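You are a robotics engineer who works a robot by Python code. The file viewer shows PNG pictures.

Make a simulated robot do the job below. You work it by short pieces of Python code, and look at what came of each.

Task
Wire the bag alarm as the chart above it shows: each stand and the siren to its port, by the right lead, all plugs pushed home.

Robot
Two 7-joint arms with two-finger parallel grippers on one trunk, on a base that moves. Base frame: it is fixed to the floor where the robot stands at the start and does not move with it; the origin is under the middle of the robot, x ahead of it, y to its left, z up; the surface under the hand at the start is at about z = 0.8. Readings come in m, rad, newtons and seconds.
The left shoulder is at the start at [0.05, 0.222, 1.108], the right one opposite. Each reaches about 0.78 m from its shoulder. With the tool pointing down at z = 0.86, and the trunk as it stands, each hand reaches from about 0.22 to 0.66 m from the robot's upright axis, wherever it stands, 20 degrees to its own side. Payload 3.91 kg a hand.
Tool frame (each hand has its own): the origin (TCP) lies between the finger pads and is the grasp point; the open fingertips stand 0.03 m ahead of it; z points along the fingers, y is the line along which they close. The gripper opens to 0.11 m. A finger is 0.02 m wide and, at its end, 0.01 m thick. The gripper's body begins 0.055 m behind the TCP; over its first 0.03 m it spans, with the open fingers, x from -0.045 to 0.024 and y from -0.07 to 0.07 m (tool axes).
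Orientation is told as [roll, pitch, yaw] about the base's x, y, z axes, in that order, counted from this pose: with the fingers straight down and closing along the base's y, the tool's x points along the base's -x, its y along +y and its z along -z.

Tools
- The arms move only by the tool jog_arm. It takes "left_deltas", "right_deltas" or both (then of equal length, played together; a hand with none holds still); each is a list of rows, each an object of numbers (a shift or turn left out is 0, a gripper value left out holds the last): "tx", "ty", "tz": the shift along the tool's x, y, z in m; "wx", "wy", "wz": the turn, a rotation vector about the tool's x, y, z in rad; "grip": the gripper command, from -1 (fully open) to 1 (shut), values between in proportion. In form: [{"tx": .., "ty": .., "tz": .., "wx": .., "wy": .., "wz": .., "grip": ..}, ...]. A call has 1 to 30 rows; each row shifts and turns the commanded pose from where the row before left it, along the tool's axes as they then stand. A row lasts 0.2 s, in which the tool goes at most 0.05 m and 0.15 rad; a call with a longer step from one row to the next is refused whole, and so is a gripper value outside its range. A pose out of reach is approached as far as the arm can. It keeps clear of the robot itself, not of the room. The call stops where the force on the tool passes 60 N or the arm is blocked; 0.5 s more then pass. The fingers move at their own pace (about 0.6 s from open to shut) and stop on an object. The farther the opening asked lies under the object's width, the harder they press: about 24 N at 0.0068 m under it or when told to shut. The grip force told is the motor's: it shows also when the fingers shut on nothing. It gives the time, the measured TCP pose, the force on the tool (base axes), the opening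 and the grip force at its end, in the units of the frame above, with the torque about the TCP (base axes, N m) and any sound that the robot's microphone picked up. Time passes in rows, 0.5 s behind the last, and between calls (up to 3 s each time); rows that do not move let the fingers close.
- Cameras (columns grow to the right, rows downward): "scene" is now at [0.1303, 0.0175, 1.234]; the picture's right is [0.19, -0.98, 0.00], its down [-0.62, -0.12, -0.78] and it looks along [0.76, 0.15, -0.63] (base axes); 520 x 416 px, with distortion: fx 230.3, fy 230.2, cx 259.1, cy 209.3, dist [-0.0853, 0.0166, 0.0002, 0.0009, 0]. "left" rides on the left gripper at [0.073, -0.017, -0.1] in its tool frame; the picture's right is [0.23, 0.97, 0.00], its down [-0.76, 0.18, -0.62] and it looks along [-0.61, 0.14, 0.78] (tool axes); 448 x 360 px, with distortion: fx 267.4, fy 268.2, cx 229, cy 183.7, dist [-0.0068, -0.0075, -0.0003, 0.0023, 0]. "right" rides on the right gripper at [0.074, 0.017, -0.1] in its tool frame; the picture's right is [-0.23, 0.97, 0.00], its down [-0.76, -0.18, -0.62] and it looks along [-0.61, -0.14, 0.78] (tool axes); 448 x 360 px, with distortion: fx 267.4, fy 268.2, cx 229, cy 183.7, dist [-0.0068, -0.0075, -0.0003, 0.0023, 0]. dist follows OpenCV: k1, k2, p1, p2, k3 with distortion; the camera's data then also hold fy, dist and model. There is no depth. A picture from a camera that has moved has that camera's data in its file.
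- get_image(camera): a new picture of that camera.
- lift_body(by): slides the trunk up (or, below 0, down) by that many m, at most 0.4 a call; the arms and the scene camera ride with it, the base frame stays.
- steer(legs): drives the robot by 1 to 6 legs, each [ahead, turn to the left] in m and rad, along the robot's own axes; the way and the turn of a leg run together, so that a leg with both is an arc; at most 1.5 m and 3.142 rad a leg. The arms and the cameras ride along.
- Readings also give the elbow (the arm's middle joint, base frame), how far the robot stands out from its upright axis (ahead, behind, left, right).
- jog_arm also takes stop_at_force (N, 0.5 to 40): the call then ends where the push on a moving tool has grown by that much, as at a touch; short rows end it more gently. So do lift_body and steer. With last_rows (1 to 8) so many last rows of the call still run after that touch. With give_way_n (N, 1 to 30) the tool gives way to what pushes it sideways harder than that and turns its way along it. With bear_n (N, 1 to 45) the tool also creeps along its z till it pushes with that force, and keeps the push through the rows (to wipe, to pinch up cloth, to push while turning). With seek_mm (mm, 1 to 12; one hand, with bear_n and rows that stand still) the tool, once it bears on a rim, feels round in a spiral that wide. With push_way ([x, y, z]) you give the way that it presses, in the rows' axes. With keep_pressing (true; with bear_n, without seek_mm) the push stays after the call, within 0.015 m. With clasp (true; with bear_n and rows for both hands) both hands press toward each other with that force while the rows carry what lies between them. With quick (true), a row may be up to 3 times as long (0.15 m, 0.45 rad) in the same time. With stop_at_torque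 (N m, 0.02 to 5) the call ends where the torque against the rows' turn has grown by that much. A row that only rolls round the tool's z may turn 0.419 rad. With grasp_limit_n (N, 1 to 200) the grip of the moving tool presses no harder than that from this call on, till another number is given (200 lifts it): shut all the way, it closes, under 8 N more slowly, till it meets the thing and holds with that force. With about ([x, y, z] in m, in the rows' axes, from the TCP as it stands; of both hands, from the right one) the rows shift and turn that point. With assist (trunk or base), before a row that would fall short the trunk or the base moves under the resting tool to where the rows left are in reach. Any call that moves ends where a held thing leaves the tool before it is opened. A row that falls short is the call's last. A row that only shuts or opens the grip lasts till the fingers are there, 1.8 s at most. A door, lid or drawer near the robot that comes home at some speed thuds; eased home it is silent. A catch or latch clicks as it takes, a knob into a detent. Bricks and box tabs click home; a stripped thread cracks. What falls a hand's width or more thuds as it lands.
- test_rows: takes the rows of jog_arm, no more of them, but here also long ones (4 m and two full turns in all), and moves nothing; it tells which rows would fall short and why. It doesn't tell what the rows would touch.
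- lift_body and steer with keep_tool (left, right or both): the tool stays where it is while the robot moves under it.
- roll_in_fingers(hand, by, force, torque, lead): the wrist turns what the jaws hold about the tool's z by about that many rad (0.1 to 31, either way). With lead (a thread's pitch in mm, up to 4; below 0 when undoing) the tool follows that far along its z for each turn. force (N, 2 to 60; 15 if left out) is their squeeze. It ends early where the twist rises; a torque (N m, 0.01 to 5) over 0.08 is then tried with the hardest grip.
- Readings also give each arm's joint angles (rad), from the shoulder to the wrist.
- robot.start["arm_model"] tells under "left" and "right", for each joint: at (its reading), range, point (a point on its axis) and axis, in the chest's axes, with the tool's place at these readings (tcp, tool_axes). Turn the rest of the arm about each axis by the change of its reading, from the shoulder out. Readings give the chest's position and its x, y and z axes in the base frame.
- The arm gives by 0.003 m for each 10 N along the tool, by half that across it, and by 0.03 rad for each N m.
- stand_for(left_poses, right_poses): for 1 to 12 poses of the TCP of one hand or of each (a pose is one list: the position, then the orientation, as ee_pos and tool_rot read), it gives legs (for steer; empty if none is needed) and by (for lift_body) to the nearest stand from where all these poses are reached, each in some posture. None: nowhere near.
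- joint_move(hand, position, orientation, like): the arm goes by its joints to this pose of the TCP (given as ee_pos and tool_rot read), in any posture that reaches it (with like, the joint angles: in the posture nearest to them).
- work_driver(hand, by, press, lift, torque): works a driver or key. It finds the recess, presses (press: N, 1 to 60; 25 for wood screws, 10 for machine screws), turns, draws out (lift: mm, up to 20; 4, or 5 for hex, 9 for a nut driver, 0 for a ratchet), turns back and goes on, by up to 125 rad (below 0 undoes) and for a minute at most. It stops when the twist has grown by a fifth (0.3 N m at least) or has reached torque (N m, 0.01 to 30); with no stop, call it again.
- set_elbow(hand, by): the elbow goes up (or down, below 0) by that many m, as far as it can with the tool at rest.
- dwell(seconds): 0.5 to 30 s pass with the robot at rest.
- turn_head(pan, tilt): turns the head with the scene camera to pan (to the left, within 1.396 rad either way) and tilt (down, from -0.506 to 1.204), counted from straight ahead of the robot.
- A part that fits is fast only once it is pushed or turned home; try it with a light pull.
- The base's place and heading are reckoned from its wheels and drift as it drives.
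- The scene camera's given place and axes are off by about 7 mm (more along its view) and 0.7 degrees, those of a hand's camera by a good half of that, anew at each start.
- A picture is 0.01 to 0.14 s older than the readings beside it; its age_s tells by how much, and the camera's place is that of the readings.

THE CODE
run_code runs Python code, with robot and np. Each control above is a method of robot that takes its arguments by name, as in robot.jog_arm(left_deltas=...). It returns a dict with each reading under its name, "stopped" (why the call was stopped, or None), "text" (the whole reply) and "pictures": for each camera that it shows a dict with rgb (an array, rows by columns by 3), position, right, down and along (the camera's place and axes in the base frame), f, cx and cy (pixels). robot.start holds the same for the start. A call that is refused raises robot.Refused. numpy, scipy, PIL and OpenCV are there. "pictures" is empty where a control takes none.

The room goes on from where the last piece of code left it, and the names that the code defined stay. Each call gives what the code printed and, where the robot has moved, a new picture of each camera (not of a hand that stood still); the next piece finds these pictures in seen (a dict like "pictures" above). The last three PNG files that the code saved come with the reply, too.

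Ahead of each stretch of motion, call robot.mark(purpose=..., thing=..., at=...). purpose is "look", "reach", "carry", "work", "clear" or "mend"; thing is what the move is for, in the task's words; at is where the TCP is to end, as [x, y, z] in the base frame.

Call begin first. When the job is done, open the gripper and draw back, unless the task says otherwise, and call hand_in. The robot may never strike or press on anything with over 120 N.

Request:
begin()

```text
The code runs in /workdir/runs/start0.
time_s: 0.0
left_ee_pos: [0.3874, 0.2806, 1.0978]
left_tool_rot: [0.001, -0.002, 0.001]
left_ft_force: [0.1, -0.1, 0.2]
left_moment: [-0.01, 0.01, 0.02]
left_grip_width: 0.11
left_finger_force: 0.1
left_joint angles: [-0.401, 2.297, 0.658, 1.84, 2.238, -1.515, 0.634]
left_elbow: [0.1451, 0.4401, 1.2926]
right_ee_pos: [0.4576, -0.0808, 1.0803]
right_tool_rot: [-0.001, -0.001, 0.001]
right_ft_force: [-0.3, -0.1, 0.1]
right_moment: [0.0, 0.02, 0.0]
right_grip_width: 0.11
right_finger_force: 0.0
right_joint angles: [1.763, 0.386, -1.299, 1.468, -1.419, 1.927, -2.007]
right_elbow: [0.3278, -0.3156, 1.1662]
trunk travel left (down, up): [-0.35, 0.132]
robot x, y, heading: [-0.002, 0.0007, 0.002]
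stands out: [0.504, 0.293, 0.512, 0.385]
chest position: [0.0002, -0.0005, 1.1086]
chest axes: [[1.0, 0.0, 0.0], [0.0, 1.0, 0.0], [0.0, 0.0, 1.0]]
head pan, tilt: [0.192, 0.682]
at 0 s; pictures: scene, right, left
```

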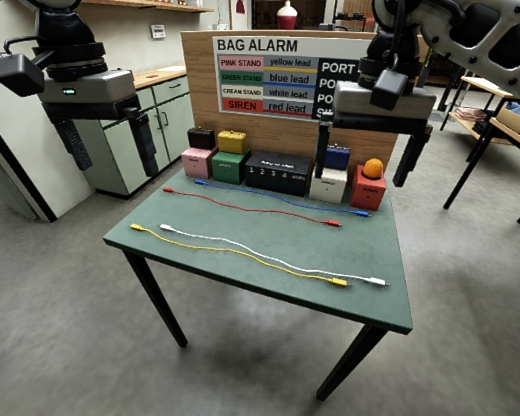

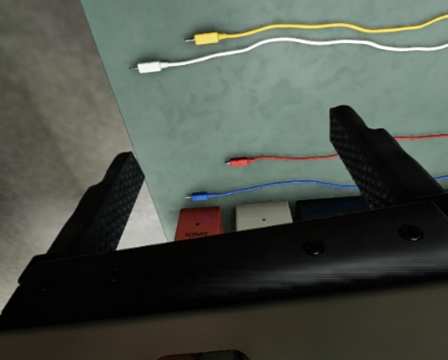

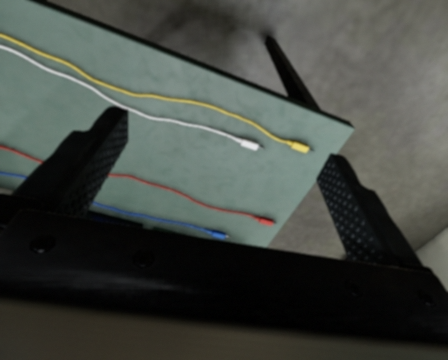

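```python
import numpy as np, cv2
from PIL import Image
s=robot.start
print(s.keys())
for k,v in s['pictures'].items():
    print(k,{a:b for a,b in v.items() if a!='rgb'})
print(s['arm_model'])
def save(rgb,name,crop=None,scale=3):
    im=Image.fromarray(np.asarray(rgb).astype(np.uint8))
    if crop: im=im.crop(crop)
    im=im.resize((int(im.width*scale),int(im.height*scale)),Image.LANCZOS)
    im.save(name)
save(s['pictures']['scene']['rgb'],'a.png',(150,20,430,220),5)
save(s['pictures']['scene']['rgb'],'b.png',(90,140,430,350),4)
```

```text
dict_keys(['stopped', 'text', 'time_s', 'left_ee_pos', 'left_tool_rot', 'left_ft_force', 'left_moment', 'left_grip_width', 'left_finger_force', 'left_joint angles', 'left_elbow', 'right_ee_pos', 'right_tool_rot', 'right_ft_force', 'right_moment', 'right_grip_width', 'right_finger_force', 'right_joint angles', 'right_elbow', 'trunk travel left (down, up)', 'robot x, y, heading', 'stands out', 'chest position', 'chest axes', 'head pan, tilt', 'pictures', 'arm_model'])
scene {'position': array([0.1303, 0.0175, 1.234 ]), 'right': array([ 0.1905, -0.9817,  0.    ]), 'down': array([-0.6187, -0.1201, -0.7764]), 'along': array([ 0.7622,  0.1479, -0.6302]), 'f': 230.3, 'cx': 259.1, 'cy': 209.3, 'fy': 230.2, 'dist': array([-0.0853,  0.0166,  0.0002,  0.0009,  0.    ]), 'model': 'radial', 'age_s': 0.109}
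right {'position': array([ 0.3844, -0.0625,  1.1816]), 'right': array([0.2269, 0.9739, 0.0015]), 'down': array([ 0.7615, -0.1783,  0.6232]), 'along': array([ 0.6072, -0.1403, -0.7821]), 'f': 267.4, 'cx': 229.0, 'cy': 183.7, 'fy': 268.2, 'dist': array([-0.0068, -0.0075, -0.0003,  0.0023,  0.    ]), 'model': 'radial', 'age_s': 0.127}
left {'position': array([0.3136, 0.2611, 1.1986]), 'right': array([-2.298e-01,  9.732e-01, -3.000e-04]), 'down': array([0.7612, 0.1799, 0.6231]), 'along': array([ 0.6065,  0.143 , -0.7822]), 'f': 267.4, 'cx': 229.0, 'cy': 183.7, 'fy': 268.2, 'dist': array([-0.0068, -0.0075, -0.0003,  0.0023,  0.    ]), 'model': 'radial', 'age_s': 0.11}
{'left': {'at': [-0.40195, 2.29685, 0.65781, 1.83958, 2.23821, -1.51512, 0.63355], 'range': [[-1.15192, 2.96706], [-0.40143, 2.56563], [-2.56563, 2.56563], [0.03491, 2.51327], [-2.86234, 2.86234], [-2.00713, 2.00713], [-3.00197, 3.00197]], 'point': [[0.05, 0.1578, 0.0], [0.05, 0.2222, 0.0], [0.0732, 0.289, 0.0546], [0.1454, 0.4366, 0.1841], [0.2295, 0.3945, 0.1914], [0.3873, 0.279, 0.1806], [0.3873, 0.279, 0.1256]], 'axis': [[0.0, -1.0, 0.0], [0.9203, 0.0, -0.3912], [-0.2597, -0.7477, -0.6111], [0.3312, 0.5254, -0.7837], [-0.8055, 0.59, 0.0551], [-0.5909, -0.8067, -0.0008], [-0.0009, -0.0003, 1.0]], 'slides': [False, False, False, False, False, False, False], 'tcp': [0.3874, 0.2791, -0.0094], 'tool_axes': [[-1.0, -0.0014, -0.0009], [-0.0014, 1.0, 0.0003], [0.0009, 0.0003, -1.0]]}, 'right': {'at': [1.76208, 0.38554, -1.29922, 1.46835, -1.41965, 1.92649, -2.00678], 'range': [[-1.15192, 2.96706], [-0.40143, 2.56563], [-2.56563, 2.56563], [0.03491, 2.51327], [-2.86234, 2.86234], [-2.00713, 2.00713], [-3.00197, 3.00197]], 'point': [[0.05, -0.1578, 0.0], [0.05, -0.2222, 0.0], [0.1312, -0.2558, 0.0157], [0.3268, -0.3163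, 0.0591], [0.3808, -0.2473, 0.094], [0.4584, -0.081, 0.1623], [0.4584, -0.081, 0.1073]], 'axis': [[0.0, -1.0, 0.0], [0.1901, 0.0, -0.9818], [0.9097, -0.3761, 0.1762], [-0.2822, -0.2486, 0.9266], [0.3961, 0.8495, 0.3485], [-0.9063, 0.4226, -0.0001], [0.0002, 0.0002, -1.0]], 'slides': [False, False, False, False, False, False, False], 'tcp': [0.4584, -0.0809, -0.0277], 'tool_axes': [[-1.0, 0.0004, -0.0002], [0.0004, 1.0, 0.0002], [0.0002, 0.0002, -1.0]]}}
at 0 s; pictures: a.png, b.png
```

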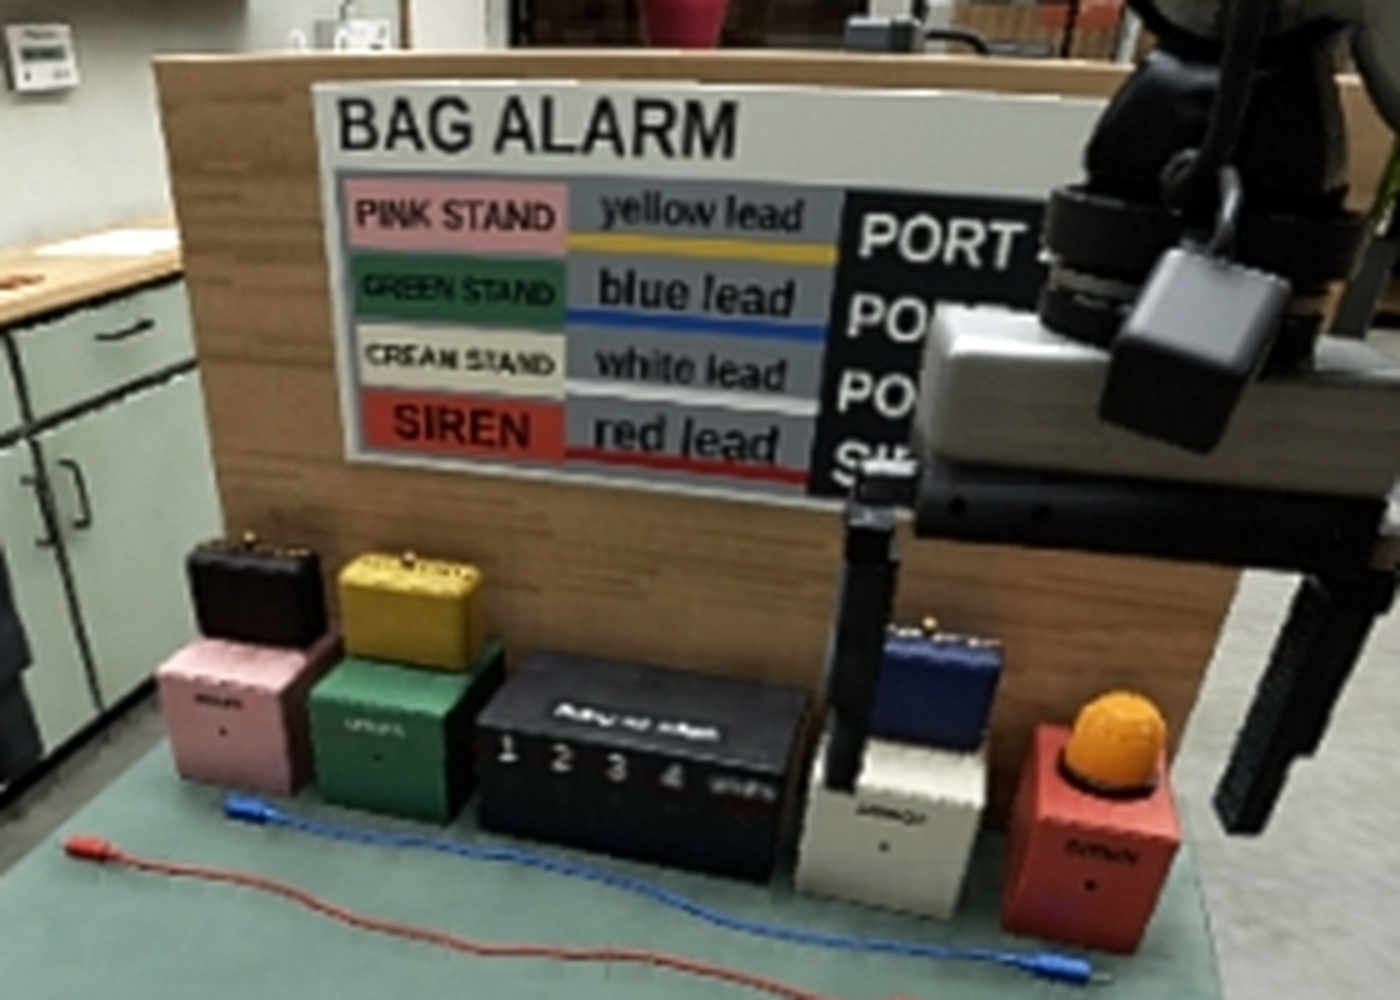

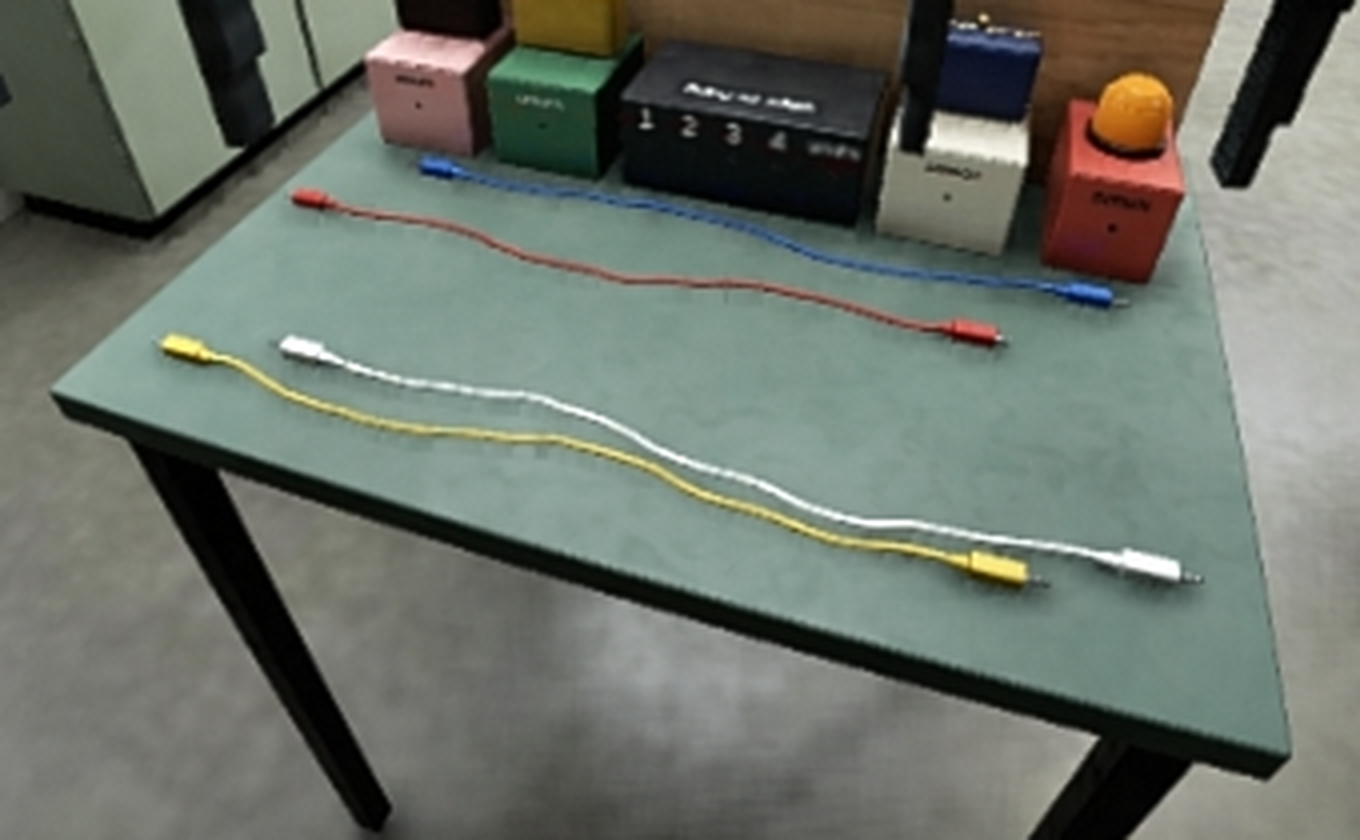

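```python
from scipy.spatial.transform import Rotation as Rot
def K_(p): return np.array([[p['f'],0,p['cx']],[0,p['fy'],p['cy']],[0,0,1.]])
def Rc(p): return np.array([p['right'],p['down'],p['along']])
def ray(p,u,v):
    n=cv2.undistortPointsIter(np.array([[[u,v]]],float),K_(p),np.array(p['dist'],float),None,None,(3,50,1e-10))[0,0]
    d=Rc(p).T@np.array([n[0],n[1],1.]); return np.array(p['position']),d/np.linalg.norm(d)
def onz(p,u,v,z):
    o,d=ray(p,u,v); return o+d*(z-o[2])/d[2]
def onplane(p,u,v,P,n):
    o,d=ray(p,u,v); return o+d*np.dot(np.array(P)-o,n)/np.dot(d,n)
def proj(p,X):
    X=np.atleast_2d(np.array(X,float)); c=(X-p['position'])@Rc(p).T
    return cv2.projectPoints(c,np.zeros(3),np.zeros(3),K_(p),np.array(p['dist'],float))[0].reshape(-1,2)
def tri(obs):
    A=np.zeros((3,3));b=np.zeros(3)
    rs=[ray(*o) for o in obs]
    for o,d in rs:
        M=np.eye(3)-np.outer(d,d);A+=M;b+=M@o
    X=np.linalg.solve(A,b)
    return X,[float(np.linalg.norm(np.cross(X-o,d))) for o,d in rs]
np.set_printoptions(precision=4,suppress=True)
P0=s['pictures']; S0=P0['scene']
def cb(u,v): return 90+(u+.5)/4-.5,140+(v+.5)/4-.5
pts={'tblFL':(52,393),'tblFR':(1290,755),'tblR':(1197,205),'tblL':(365,112),
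'pinkBL':(384,143),'pinkBR':(472,154),'greenBL':(496,162),'greenBR':(598,177),'boxBL':(625,184),'boxBR':(855,222),'creamBL':(878,233),'creamBR':(1004,253),'sirBL':(1042,262),'sirBR':(1152,283),
'blueL':(437,166),'blueR':(1090,293),'redL':(310,199),'redR':(975,333),'whL':(302,348),'whR':(1152,565),'yeL':(182,347),'yeR':(998,568)}
for k,(u,v) in pts.items(): print(k,onz(S0,*cb(u,v),0.8))
print('R',[ (k,onz(P0['right'],u,v,0.805)) for k,(u,v) in {'whR':(149,68),'yeR':(206,39),'redR':(239,162),'blueR':(200,197)}.items()])
print('L',[ (k,onz(P0['left'],u,v,0.805)) for k,(u,v) in {'whL':(250,145),'yeL':(299,147),'redL':(264,221),'blueL':(217,234)}.items()])
for k,(u,v) in {'whR':(149,68),'yeR':(206,39),'redR':(239,162),'blueR':(200,197)}.items(): print(k,tri([(S0,*cb(*pts[k])),(P0['right'],u,v)]))
for k,(u,v) in {'whL':(250,145),'yeL':(299,147),'redL':(264,221),'blueL':(217,234)}.items(): print(k,tri([(S0,*cb(*pts[k])),(P0['left'],u,v)]))
save(P0['right']['rgb'],'a.png',(110,10,350,250),5)
save(P0['left']['rgb'],'b.png',(150,100,370,260),5)
```

```text
tblFL [0.4553 0.5096 0.8   ]
tblFR [ 0.3595 -0.2325  0.8   ]
tblR [ 0.8378 -0.2967  0.8   ]
tblL [0.8512 0.4696 0.8   ]
pinkBL [0.7992 0.4247 0.8   ]
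pinkBR [0.7954 0.3363 0.8   ]
greenBL [0.7864 0.31   0.8   ]
greenBR [0.7795 0.2141 0.8   ]
boxBL [0.7731 0.1884 0.8   ]
boxBR [ 0.7543 -0.0078  0.8   ]
creamBL [ 0.7426 -0.0266  0.8   ]
creamBR [ 0.7352 -0.1249  0.8   ]
sirBL [ 0.7291 -0.1535  0.8   ]
sirBR [ 0.7187 -0.2349  0.8   ]
blueL [0.7705 0.3598 0.8   ]
blueR [ 0.6971 -0.1853  0.8   ]
redL [0.7013 0.4474 0.8   ]
redR [ 0.6355 -0.097   0.8   ]
whL [0.5306 0.361  0.8   ]
whR [ 0.4587 -0.1853  0.8   ]
yeL [0.5143 0.4467 0.8   ]
yeR [ 0.4424 -0.0999  0.8   ]
R [('whR', array([ 0.4593, -0.19  ,  0.805 ])), ('yeR', array([ 0.4435, -0.1057,  0.805 ])), ('redR', array([ 0.6351, -0.103 ,  0.805 ])), ('blueR', array([ 0.6953, -0.1902,  0.805 ]))]
L [('whL', array([0.5296, 0.3484, 0.805 ])), ('yeL', array([0.5143, 0.4303, 0.805 ])), ('redL', array([0.6997, 0.4282, 0.805 ])), ('blueL', array([0.7631, 0.3398, 0.805 ]))]
whR (array([ 0.4615, -0.19  ,  0.7963]), [0.00281306854178278, 0.0028130685417829325])
yeR (array([ 0.4459, -0.1042,  0.7943]), [0.0028446281320005967, 0.0028446281320006744])
redR (array([ 0.6459, -0.1021,  0.7901]), [0.0026581076209300364, 0.0026581076209300563])
blueR (array([ 0.7053, -0.1913,  0.7935]), [0.0029001755660110038, 0.0029001755660110675])
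whL (array([0.5203, 0.3477, 0.8155]), [0.0036948418404276193, 0.003694841840427738])
yeL (array([0.5031, 0.427 , 0.818 ]), [0.004965301839570113, 0.004965301839570331])
redL (array([0.6698, 0.4189, 0.8292]), [0.004881673397102041, 0.004881673397101931])
blueL (array([0.7282, 0.3351, 0.8319]), [0.0029404869459794857, 0.002940486945979309])
at 0 s; pictures: a.png, b.png
```

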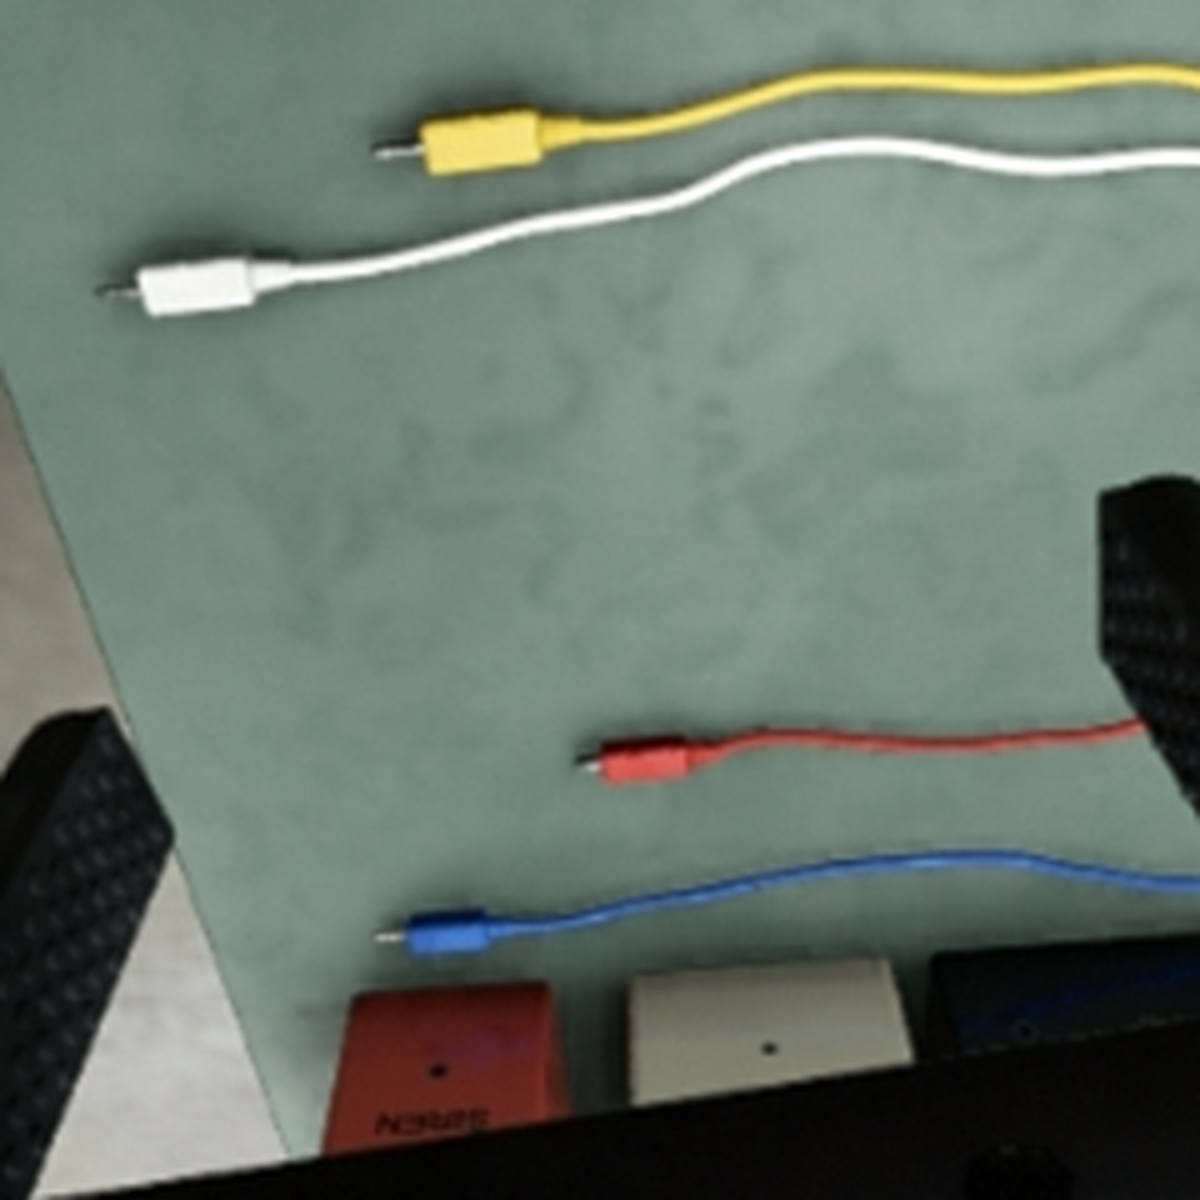

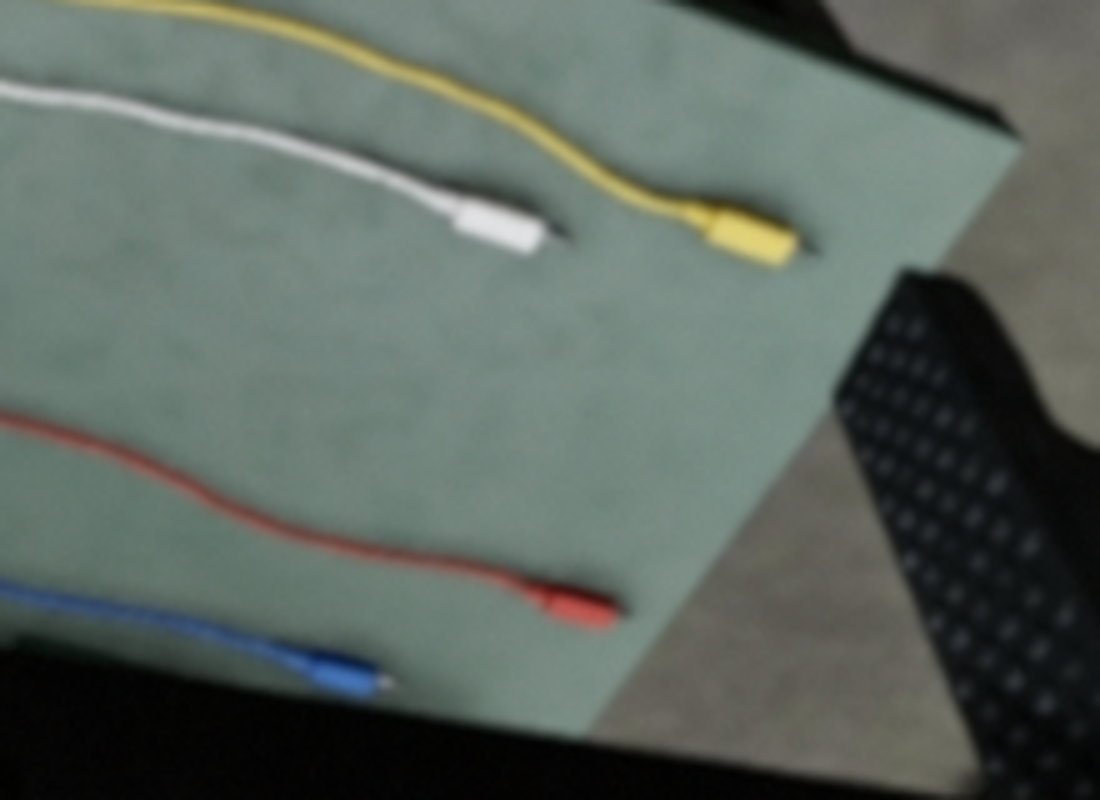

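```python
th=np.radians(-7.2); A=np.array([np.cos(th),np.sin(th),0]); B=np.array([-np.sin(th),np.cos(th),0]); Z=np.array([0,0,1.])
def ab(X): return np.array([X@A,X@B,X[2]])
def W(a,b,z): return a*A+b*B+z*Z
for k,(u,v) in pts.items(): print(k,ab(onz(S0,*cb(u,v),0.8)))
def ca(u,v): return 150+(u+.5)/5-.5,20+(v+.5)/5-.5
for k,(u,v) in {'pink':(223,731),'green':(378,756),'cream':(884,846),'siren':(1090,884),'pinkTL':(160,675),'pinkTR':(283,690),'grTL':(313,695),'grTR':(445,712),'boxTL':(477,720),'boxTR':(785,768),'n1':(507,748),'n2':(561,757),'n3':(616,767),'n4':(672,777),'nS':(743,787),'crTR':(980,797),'sirTL':(1030,813),'sirTR':(1180,838)}.items():
    print(k,ab(onplane(S0,*ca(u,v),W(0.742,0,0),A)))
for k,(u,v) in {'ybagBL':(346,655),'ybagBR':(466,672),'bbagBR':(978,752),'pinkBack':(340,630),'sirBackL':(1043,728),'grBackR':(502,645)}.items():
    print(k,ab(onz(S0,*ca(u,v),0.88)))
AM=s['arm_model']
def fk(hand,q,full=False):
    m=AM[hand]; R=np.eye(3); t=np.zeros(3); P=[];Ax=[]
    for i in range(7):
        p=R@np.array(m['point'][i])+t; ax=R@np.array(m['axis'][i]); ax/=np.linalg.norm(ax)
        P.append(p);Ax.append(ax)
        Ri=Rot.from_rotvec(ax*(q[i]-m['at'][i])).as_matrix()
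        R=Ri@R; t=Ri@(t-p)+p
    X=R@np.array(m['tcp'])+t; T=R@np.array(m['tool_axes']).T
    return (X,T,np.array(P),np.array(Ax)) if full else (X,T)
R0=np.diag([-1.,1,-1])
def Rrpy(r): return Rot.from_euler('xyz',r).as_matrix()@R0
def rpy(R): return Rot.from_matrix(R@R0).as_euler('xyz')
def Rtool(yaw,tilt): return Rrpy([0,-tilt,yaw])
print(Rtool(0,0.4))
def ik(hand,X,T,q0,it=200,center=0.02):
    q=np.array(q0,float); rg=np.array(AM[hand]['range']); mid=rg.mean(1); hw=(rg[:,1]-rg[:,0])/2
    for _ in range(it):
        x,t,P,Ax=fk(hand,q,True)
        e=np.r_[X-x,0.3*Rot.from_matrix(T@t.T).as_rotvec()]
        J=np.vstack([np.cross(Ax,x-P).T,0.3*Ax.T])
        Jp=J.T@np.linalg.inv(J@J.T+1e-4*np.eye(6))
        g=-((q-mid)/hw)**5/hw
        dq=Jp@e+center*(np.eye(7)-np.linalg.pinv(J)@J)@g*5
        n=np.abs(dq).max()
        if n>0.2: dq*=0.2/n
        q=np.clip(q+dq,rg[:,0],rg[:,1])
        if n<1e-4: break
    return q,np.linalg.norm(e),np.min(np.minimum(q-rg[:,0],rg[:,1]-q))
```

```text
tblFL [0.3878 0.5626 0.8   ]
tblFR [ 0.3858 -0.1856  0.8   ]
tblR [ 0.8684 -0.1893  0.8   ]
tblL [0.7856 0.5725 0.8   ]
pinkBL [0.7397 0.5215 0.8   ]
pinkBR [0.747  0.4333 0.8   ]
greenBL [0.7414 0.4061 0.8   ]
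greenBR [0.7465 0.3101 0.8   ]
boxBL [0.7434 0.2839 0.8   ]
boxBR [0.7494 0.0868 0.8   ]
creamBL [0.7401 0.0667 0.8   ]
creamBR [ 0.745  -0.0318  0.8   ]
sirBL [ 0.7426 -0.0609  0.8   ]
sirBR [ 0.7425 -0.143   0.8   ]
blueL [0.7193 0.4535 0.8   ]
blueR [ 0.7149 -0.0964  0.8   ]
redL [0.6397 0.5318 0.8   ]
redR [ 0.6427 -0.0166  0.8   ]
whL [0.4812 0.4246 0.8   ]
whR [ 0.4783 -0.1263  0.8   ]
yeL [0.4542 0.5076 0.8   ]
yeR [ 0.4514 -0.0436  0.8   ]
pink [0.742  0.4773 0.8457]
green [0.742  0.3565 0.846 ]
cream [0.742  0.02   0.8438]
siren [ 0.742  -0.1012  0.8431]
pinkTL [0.742  0.521  0.8828]
pinkTR [0.742  0.4231 0.8853]
grTL [0.742  0.4005 0.885 ]
grTR [0.742  0.3051 0.8872]
boxTL [0.742  0.2832 0.885 ]
boxTR [0.742  0.086  0.8858]
n1 [0.742  0.2631 0.8681]
n2 [0.742  0.2266 0.868 ]
n3 [0.742  0.1903 0.8673]
n4 [0.742  0.1542 0.8667]
nS [0.742  0.1096 0.8681]
crTR [ 0.742  -0.0273  0.8881]
sirTL [ 0.742  -0.0566  0.8832]
sirTR [ 0.742  -0.1392  0.8839]
ybagBL [0.815  0.4125 0.88  ]
ybagBR [0.8149 0.3196 0.88  ]
bbagBR [ 0.8122 -0.026   0.88  ]
pinkBack [0.8537 0.4365 0.88  ]
sirBackL [ 0.8601 -0.0665  0.88  ]
grBackR [0.8649 0.311  0.88  ]
[[-0.9211  0.      0.3894]
 [ 0.      1.      0.    ]
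 [-0.3894  0.     -0.9211]]
at 0 s; pictures: none, as the robot has not moved
```

```python
qL0=np.array(s['left_joint angles']);qR0=np.array(s['right_joint angles'])
plugs={'blueL':(0.716,0.44),'redL':(0.638,0.52),'whL':(0.481,0.416),'yeL':(0.454,0.497),'blueR':(0.714,-0.10),'redR':(0.642,-0.021),'whR':(0.479,-0.13),'yeR':(0.452,-0.048)}
sockL=[0.477,0.356,0.263,0.19,0.11]; sockR=[0.263,0.19,0.154,0.02,-0.10]
def track(hand,q,X0,T0,X1,T1,n=10):
    rv=Rot.from_matrix(T1@T0.T).as_rotvec(); we=0;wm=9
    for i in range(1,n+1):
        f=i/n
        q,e,m=ik(hand,X0+(X1-X0)*f,Rot.from_rotvec(rv*f).as_matrix()@T0,q,it=15)
        we=max(we,e);wm=min(wm,m)
    return q,we,wm
def evalc(a0,b0,dz,tilt,head=0):
    ch=np.array([a0,b0,1.1086+dz]); Rh=Rot.from_euler('z',-head).as_matrix()
    for hand,q0,sg,socks in(('left',qL0,1,sockL),('right',qR0,-1,sockR)):
        X,T=fk(hand,q0)
        for k,(a,b) in plugs.items():
            if (k[-1]=='L')!=(hand=='left'): continue
            Tg=Rh@Rtool(sg*np.pi/2,tilt); Xg=Rh@(np.array([a,b,0.807])-ch)-0.022*Tg[:,2]
            q,e,m=track(hand,q0,X,T,Xg,Tg)
            print(' ',k,q.round(2),'e%.3f m%.2f'%(e,m))
            if k.startswith('blue'): qb,Xb,Tb=q,Xg,Tg
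        for b in socks:
            Tg=Rh@Rtool(0,tilt); Xg=Rh@(np.array([0.742-0.016,b,0.844])-ch)-0.022*Tg[:,2]
            q,e,m=track(hand,qb,Xb,Tb,Xg,Tg)
            print(' ',hand,b,q.round(2),'e%.3f m%.2f'%(e,m))
evalc(0.13,0.19,0,np.radians(25))
```

```text
blueL [-1.15  2.57  0.78  1.11  1.77 -1.26  2.32] e0.212 m0.00
  redL [-1.15  2.57  0.63  1.43  1.68 -1.17  2.38] e0.066 m0.00
  whL [-1.15  2.57  0.76  2.08  1.49 -1.31  3.  ] e0.038 m0.00
  yeL [-1.1   2.38  0.55  2.22  1.33 -1.26  2.97] e0.000 m0.04
  left 0.477 [-1.15  2.51  0.64  1.44  1.7  -0.62  0.76] e0.192 m0.00
  left 0.356 [-1.15  2.57  0.82  1.48  1.5  -0.76  1.11] e0.200 m0.00
  left 0.263 [-1.15  2.57  0.95  1.48  1.42 -0.87  1.31] e0.207 m0.00
  left 0.19 [-1.15  2.57  1.02  1.48  1.38 -0.94  1.45] e0.277 m0.00
  left 0.11 [-1.15  2.57  1.08  1.47  1.35 -1.01  1.61] e0.367 m0.00
  blueR [ 1.52  0.37 -1.93  0.89 -1.75  1.47 -0.99] e0.000 m0.20
  redR [ 1.6   0.39 -2.01  1.33 -1.7   1.52 -0.6 ] e0.000 m0.20
  whR [ 1.63  1.01 -2.05  2.13 -1.96  1.59 -0.39] e0.000 m0.20
  yeR [ 1.68  0.72 -2.12  2.2  -1.82  1.57 -0.06] e0.000 m0.20
  right 0.263 [ 1.51 -0.15 -1.76  0.87 -1.9   1.18 -2.01] e0.000 m0.25
  right 0.19 [ 1.54  0.1  -1.79  1.15 -1.91  1.16 -1.97] e0.000 m0.51
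  right 0.154 [ 1.55  0.22 -1.8   1.25 -1.92  1.14 -1.98] e0.000 m0.55
  right 0.02 [ 1.56  0.59 -1.79  1.45 -1.93  1.08 -2.15] e0.000 m0.56
  right -0.1 [ 1.53  0.84 -1.75  1.44 -1.85  1.01 -2.44] e0.000 m0.57
at 0 s; pictures: none, as the robot has not moved
```

```python
rng=np.random.default_rng(0)
a0,b0,tilt=0.13,0.19,np.radians(25)
ch=np.array([a0,b0,1.1086])
Tg=Rtool(np.pi/2,tilt); Xg=np.array([0.716,0.44,0.807])-ch-0.022*Tg[:,2]
rg=np.array(AM['left']['range'])
sols=[]
for i in range(40):
    q,e,m=ik('left',Xg,Tg,rng.uniform(rg[:,0],rg[:,1]),it=150)
    if e<1e-3 and not any(np.abs(q-p).max()<0.25 for p in sols):
        sols.append(q); print(q.round(2),round(m,2),'elbow',(fk('left',q,True)[2][3]+ch).round(3))
for q0 in sols:
    print('---',q0.round(2))
    out=[]
    for k in ['redL','whL','yeL']:
        a,b=plugs[k]; X=np.array([a,b,0.807])-ch-0.022*Tg[:,2]
        q,e,m=track('left',q0,Xg,Tg,X,Tg); out.append((k,round(e,3),round(m,2)))
    for b in sockL:
        T=Rtool(0,tilt); X=np.array([0.726,b,0.844])-ch-0.022*T[:,2]
        q,e,m=track('left',q0,Xg,Tg,X,T); out.append((b,round(e,3),round(m,2)))
    print([(a,float(b),float(c)) for a,b,c in out])
```

```text
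[ 1.   -0.32  0.48  0.84  2.13  1.67 -1.75] 0.08 elbow [0.43  0.327 0.97 ]
[ 1.43  0.3  -1.72  0.84 -1.91  1.58 -0.97] 0.43 elbow [0.467 0.481 1.065]
[ 1.44  0.3  -1.75  0.84  1.25 -1.57  2.17] 0.44 elbow [0.467 0.48  1.067]
[ 1.33  0.3  -1.48  0.84  1.01 -1.67  2.12] 0.34 elbow [0.462 0.481 1.042]
[ 0.95 -0.16  0.08  0.84 -0.61 -1.79  1.52] 0.21 elbow [0.431 0.367 0.955]
[ 0.98  0.03 -0.34  0.84 -0.14 -1.86  1.7 ] 0.14 elbow [0.437 0.413 0.958]
--- [ 1.   -0.32  0.48  0.84  2.13  1.67 -1.75]
[('redL', 0.0, 0.09), ('whL', 0.023, 0.0), ('yeL', 0.005, 0.0), (0.477, 0.142, 0.0), (0.356, 0.059, 0.0), (0.263, 0.007, 0.0), (0.19, 0.006, 0.0), (0.11, 0.075, 0.0)]
--- [ 1.43  0.3  -1.72  0.84 -1.91  1.58 -0.97]
[('redL', 0.0, 0.44), ('whL', 0.0, 0.39), ('yeL', 0.0, 0.29), (0.477, 0.0, 0.48), (0.356, 0.0, 0.47), (0.263, 0.0, 0.47), (0.19, 0.0, 0.46), (0.11, 0.0, 0.22)]
--- [ 1.44  0.3  -1.75  0.84  1.25 -1.57  2.17]
[('redL', 0.0, 0.41), ('whL', 0.0, 0.03), ('yeL', 0.0, 0.2), (0.477, 0.0, 0.48), (0.356, 0.0, 0.47), (0.263, 0.0, 0.46), (0.19, 0.0, 0.46), (0.11, 0.0, 0.23)]
--- [ 1.33  0.3  -1.48  0.84  1.01 -1.67  2.12]
[('redL', 0.0, 0.34), ('whL', 0.0, 0.04), ('yeL', 0.0, 0.21), (0.477, 0.0, 0.38), (0.356, 0.0, 0.37), (0.263, 0.0, 0.37), (0.19, 0.0, 0.37), (0.11, 0.0, 0.23)]
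--- [ 0.95 -0.16  0.08  0.84 -0.61 -1.79  1.52]
[('redL', 0.0, 0.07), ('whL', 0.023, 0.0), ('yeL', 0.005, 0.0), (0.477, 0.0, 0.22), (0.356, 0.0, 0.21), (0.263, 0.0, 0.21), (0.19, 0.0, 0.2), (0.11, 0.0, 0.15)]
--- [ 0.98  0.03 -0.34  0.84 -0.14 -1.86  1.7 ]
[('redL', 0.016, 0.0), ('whL', 0.04, 0.0), ('yeL', 0.039, 0.0), (0.477, 0.0, 0.15), (0.356, 0.0, 0.14), (0.263, 0.0, 0.14), (0.19, 0.0, 0.14), (0.11, 0.0, 0.14)]
at 0 s; pictures: none, as the robot has not moved
```

```python
def overlay(p,name,crop,scale,marks=(),lines=(),rot=False):
    im=Image.fromarray(np.asarray(p['rgb']).astype(np.uint8)).crop(crop)
    im=np.array(im.resize((int(im.width*scale),int(im.height*scale)),Image.BICUBIC))
    f=lambda uv:(int(round((uv[0]+.5-crop[0])*scale-.5)),int(round((uv[1]+.5-crop[1])*scale-.5)))
    for X in marks:
        uv=proj(p,X)[0] if len(X)==3 else X
        cv2.drawMarker(im,f(uv),(255,0,255),cv2.MARKER_CROSS,12,1)
    for L in lines:
        uv=proj(p,L)
        for i in range(len(uv)-1): cv2.line(im,f(uv[i]),f(uv[i+1]),(0,255,255),1)
    if rot: im=im[::-1,::-1].copy()
    Image.fromarray(im).save(name)
def boxlines(X,T,lo,hi):
    c=lambda i,j,k: X+T@np.array([(lo,hi)[i][0],(lo,hi)[j][1],(lo,hi)[k][2]])
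    L=[[c(0,0,k),c(1,0,k),c(1,1,k),c(0,1,k),c(0,0,k)] for k in (0,1)]
    return L+[[c(i,j,0),c(i,j,1)] for i in (0,1) for j in (0,1)]
def griplines(X,T,w=0.11):
    return boxlines(X,T,(-0.045,-0.07,-0.085),(0.024,0.07,-0.055))+boxlines(X,T,(-0.01,w/2,-0.055),(0.01,w/2+0.01,0.03))+boxlines(X,T,(-0.01,-w/2-0.01,-0.055),(0.01,-w/2,0.03))
S0b=dict(S0); S0b['rgb']=(255*(S0['rgb']/255.)**0.6)
overlay(S0b,'a.png',(300,30,460,200),6,lines=griplines(np.array(s['right_ee_pos']),Rrpy(s['right_tool_rot'])))
overlay(S0b,'b.png',(0,20,180,190),6,lines=griplines(np.array(s['left_ee_pos']),Rrpy(s['left_tool_rot'])))
def cr(u,v): return 110+(u+.5)/5-.5,10+(v+.5)/5-.5
PR=P0['right']
for k,(u,v,z) in {'sirB1':(355,995,.8),'sirB2':(550,983,.8),'crB1':(632,975,.8),'crB2':(888,958,.8),'blue near bottom':(450,914,.8),'blue far top':(450,953,.812),'blue end':(408,938,.806),'blue back':(490,933,.806),'tip':(376,938,.806),
 'wh1':(137,268,.8),'wh2':(245,258,.8),'wh3':(147,316,.812),'wh4':(254,304,.812),'whtip':(97,292,.806),'wh relief':(293,272,.806)}.items(): print(k,ab(onz(PR,*cr(u,v),z)))
```

```text
sirB1 [ 0.744 -0.146  0.8  ]
sirB2 [ 0.7456 -0.0687  0.8   ]
crB1 [ 0.7447 -0.0364  0.8   ]
crB2 [0.7461 0.0623 0.8   ]
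blue near bottom [ 0.7066 -0.1016  0.8   ]
blue far top [ 0.7154 -0.1021  0.812 ]
blue end [ 0.7116 -0.1179  0.806 ]
blue back [ 0.7124 -0.0869  0.806 ]
tip [ 0.7104 -0.1298  0.806 ]
wh1 [ 0.4729 -0.1468  0.8   ]
wh2 [ 0.4736 -0.1171  0.8   ]
wh3 [ 0.4823 -0.1438  0.812 ]
wh4 [ 0.4824 -0.1145  0.812 ]
whtip [ 0.4763 -0.1573  0.806 ]
wh relief [ 0.4771 -0.1037  0.806 ]
at 0 s; pictures: a.png, b.png
```

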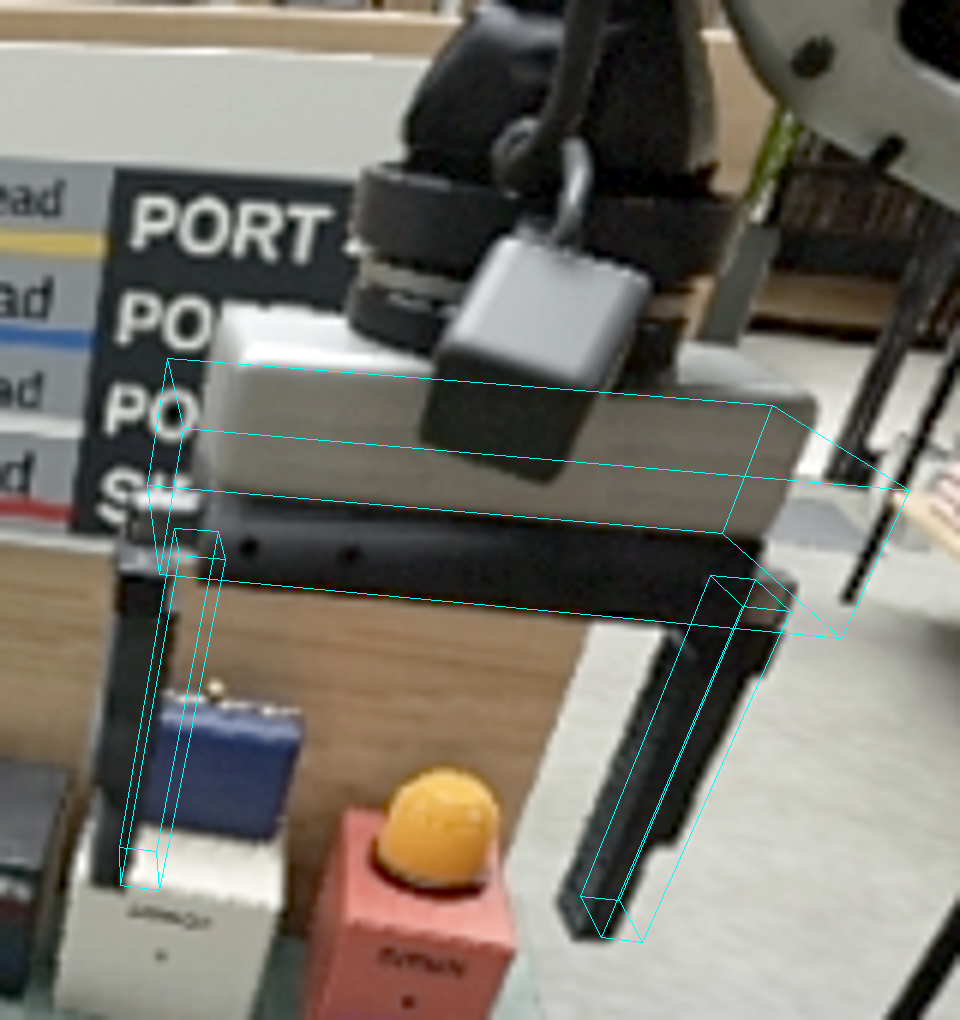

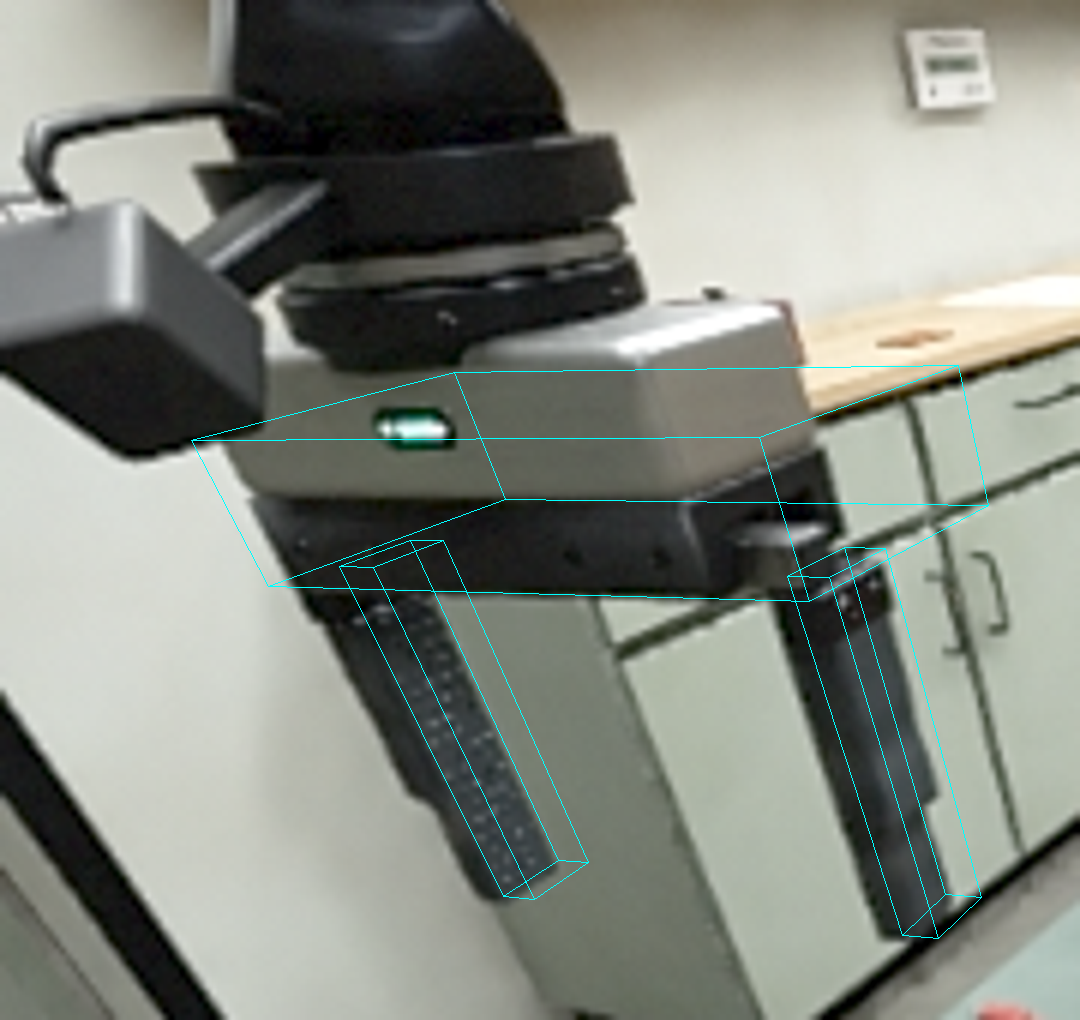

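```python
tilt=np.radians(20); a0,b0=0.14,0.19; ch=np.array([a0,b0,1.1086])
Tg=Rtool(np.pi/2,tilt)
for name,Th,Xh in [('hover90',Rtool(np.pi/2,tilt),np.array([0.47,0.26,0.98-1.1086])),('hover45',Rtool(np.pi/4,tilt),np.array([0.45,0.28,1.02-1.1086])),('hover0',Rtool(0,tilt),np.array([0.45,0.28,1.02-1.1086]))]:
  for qs in ([1.43,0.3,-1.72,0.84,-1.91,1.58,-0.97],[1.44,0.3,-1.75,0.84,1.25,-1.57,2.17]):
    q,e,m=ik('left',Xh,Th,qs)
    print(name,q.round(2),round(e,4),round(m,2))
    for f in np.linspace(0,1,7):
        x,t,P,_=fk('left',qL0+(q-qL0)*f,True); print('   ',(x+[0,0,1.1086]).round(2),t[:,2].round(2),(P[3]+[0,0,1.1086]).round(2))
```

```text
hover90 [ 2.    0.7  -2.    1.66 -1.49  1.67 -0.7 ] 0.0 0.33
    [0.39 0.28 1.1 ] [ 0.  0. -1.] [0.15 0.44 1.29]
    [0.48 0.45 1.14] [ 0.69  0.16 -0.7 ] [0.07 0.49 1.24]
    [0.52 0.52 1.17] [ 0.97  0.15 -0.19] [0.05 0.52 1.17]
    [0.55 0.42 1.17] [ 0.94 -0.29  0.17] [0.08 0.52 1.1 ]
    [0.52 0.22 1.11] [ 0.49 -0.87  0.02] [0.16 0.5  1.07]
    [0.45 0.14 0.99] [-0.06 -0.72 -0.69] [0.24 0.46 1.11]
    [0.47 0.26 0.98] [ 0.    0.34 -0.94] [0.27 0.4  1.2 ]
hover90 [ 1.98  0.71 -1.97  1.66  1.64 -1.69  2.45] 0.0 0.32
    [0.39 0.28 1.1 ] [ 0.  0. -1.] [0.15 0.44 1.29]
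    [0.36 0.4  1.09] [ 0.08 -0.1  -0.99] [0.07 0.49 1.24]
    [0.35 0.44 1.03] [ 0.08 -0.27 -0.96] [0.05 0.51 1.17]
    [0.37 0.4  0.96] [ 0.01 -0.39 -0.92] [0.08 0.52 1.1 ]
    [0.4  0.32 0.93] [-0.11 -0.36 -0.93] [0.16 0.5  1.07]
    [0.44 0.27 0.94] [-0.14 -0.09 -0.99] [0.23 0.46 1.11]
    [0.47 0.26 0.98] [ 0.    0.34 -0.94] [0.27 0.4  1.2 ]
hover45 [ 2.04  0.96 -1.84  1.93 -1.63  1.64 -1.43] 0.0 0.37
    [0.39 0.28 1.1 ] [ 0.  0. -1.] [0.15 0.44 1.29]
    [0.48 0.43 1.16] [ 0.71  0.18 -0.68] [0.07 0.48 1.26]
    [0.5  0.48 1.22] [ 0.98  0.13 -0.12] [0.04 0.51 1.19]
    [0.51 0.39 1.23] [ 0.92 -0.34  0.21] [0.06 0.52 1.12]
    [0.47 0.24 1.16] [ 0.52 -0.86 -0.  ] [0.12 0.51 1.1 ]
    [0.43 0.18 1.04] [ 0.14 -0.7  -0.7 ] [0.18 0.49 1.12]
    [0.45 0.28 1.02] [ 0.24  0.24 -0.94] [0.22 0.46 1.19]
hover45 [ 2.01  0.96 -1.81  1.93  1.5  -1.66  1.71] 0.0 0.35
    [0.39 0.28 1.1 ] [ 0.  0. -1.] [0.15 0.44 1.29]
    [0.36 0.39 1.1 ] [ 0.1  -0.03 -0.99] [0.07 0.48 1.26]
    [0.34 0.43 1.05] [ 0.14 -0.13 -0.98] [0.04 0.51 1.19]
    [0.36 0.42 1.  ] [ 0.13 -0.23 -0.97] [0.06 0.52 1.13]
    [0.39 0.36 0.98] [ 0.1  -0.23 -0.97] [0.11 0.51 1.1 ]
    [0.42 0.3  0.99] [ 0.12 -0.06 -0.99] [0.18 0.49 1.12]
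    [0.45 0.28 1.02] [ 0.24  0.24 -0.94] [0.22 0.46 1.18]
hover0 [ 1.86  1.14 -1.61  1.99 -1.63  1.5  -2.28] 0.0 0.51
    [0.39 0.28 1.1 ] [ 0.  0. -1.] [0.15 0.44 1.29]
    [0.48 0.42 1.16] [ 0.7   0.2  -0.69] [0.07 0.48 1.26]
    [0.5  0.47 1.23] [ 0.98  0.16 -0.13] [0.03 0.5  1.21]
    [0.49 0.41 1.25] [ 0.94 -0.27  0.2 ] [0.04 0.52 1.15]
    [0.47 0.28 1.18] [ 0.64 -0.76  0.03] [0.08 0.52 1.11]
    [0.44 0.21 1.07] [ 0.32 -0.75 -0.58] [0.14 0.51 1.11]
    [0.45 0.28 1.02] [ 0.34 -0.   -0.94] [0.19 0.48 1.15]
hover0 [ 1.84  1.14 -1.58  1.99  1.51 -1.51  0.86] 0.0 0.5
    [0.39 0.28 1.1 ] [ 0.  0. -1.] [0.15 0.44 1.29]
    [0.37 0.38 1.1 ] [ 0.12 -0.01 -0.99] [0.07 0.48 1.26]
    [0.35 0.43 1.07] [ 0.19 -0.08 -0.98] [0.04 0.5  1.21]
    [0.36 0.43 1.03] [ 0.22 -0.17 -0.96] [0.04 0.52 1.15]
    [0.39 0.38 1.  ] [ 0.23 -0.22 -0.95] [0.08 0.52 1.11]
    [0.42 0.32 1.  ] [ 0.26 -0.17 -0.95] [0.14 0.51 1.11]
    [0.45 0.28 1.02] [ 0.34 -0.   -0.94] [0.19 0.48 1.15]
at 0 s; pictures: none, as the robot has not moved
```

```python
print('legs',ab(onz(S0,183,347,0)),ab(onz(S0,320,400,0)))
from scipy.optimize import least_squares
def sim(legs,st):
    x,y,h=st
    for d,t in legs:
        for i in range(100):
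            x+=d/100*np.cos(h+t/200);y+=d/100*np.sin(h+t/200);h+=t/100
    return np.array([x,y,h])
tgt=np.r_[W(0.14,0.19,0)[:2],th]
mk=lambda p:[[0.04,p[0]],[p[1],0],[0.04,p[2]]]
p=least_squares(lambda p:sim(mk(p),s['robot x, y, heading'])-tgt,[0.9,0.15,-1]).x
legs=[[float(a),float(b)] for a,b in mk(p)]; print(legs)
robot.mark(purpose='reach',thing='blue lead (stand square before the alarm)',at=[float(v) for v in W(0.14+0.39,0.19+0.28,1.098)])
r=robot.steer(legs=legs)
print(r['text'])
```

```text
legs [0.4123 0.5291 0.    ] [ 0.4065 -0.1518  0.    ]
[[0.04, 0.9585775061093071], [0.1671791635074614, 0.0], [0.04, -1.0862412122552518]]
time_s: 6.8
left_ee_pos: [0.5768, 0.4113, 1.0984]
left_tool_rot: [0.0, 0.0, -0.101]
left_ft_force: [-0.1, 0.1, 0.6]
left_moment: [0.0, 0.04, 0.04]
left_grip_width: 0.11
left_finger_force: 0.0
left_joint angles: [-0.401, 2.297, 0.658, 1.84, 2.238, -1.515, 0.634]
left_elbow: [0.3515, 0.5911, 1.293]
right_ee_pos: [0.6103, 0.0456, 1.0803]
right_tool_rot: [0.0, 0.0, -0.102]
right_ft_force: [0.0, -0.5, 0.1]
right_moment: [0.01, 0.0, 0.01]
right_grip_width: 0.11
right_finger_force: 0.0
right_joint angles: [1.761, 0.386, -1.299, 1.468, -1.421, 1.927, -2.007]
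right_elbow: [0.458, -0.1773, 1.1655]
trunk travel left (down, up): [-0.35, 0.132]
robot x, y, heading: [0.1653, 0.1729, -0.1]
stands out: [0.504, 0.293, 0.512, 0.385]
chest position: [0.162, 0.1717, 1.1073]
chest axes: [[0.9949, -0.1012, 0.0002], [0.1012, 0.9949, 0.0], [-0.0002, 0.0, 1.0]]
head pan, tilt: [0.192, 0.682]
at 7 s; pictures: scene, right, left
```

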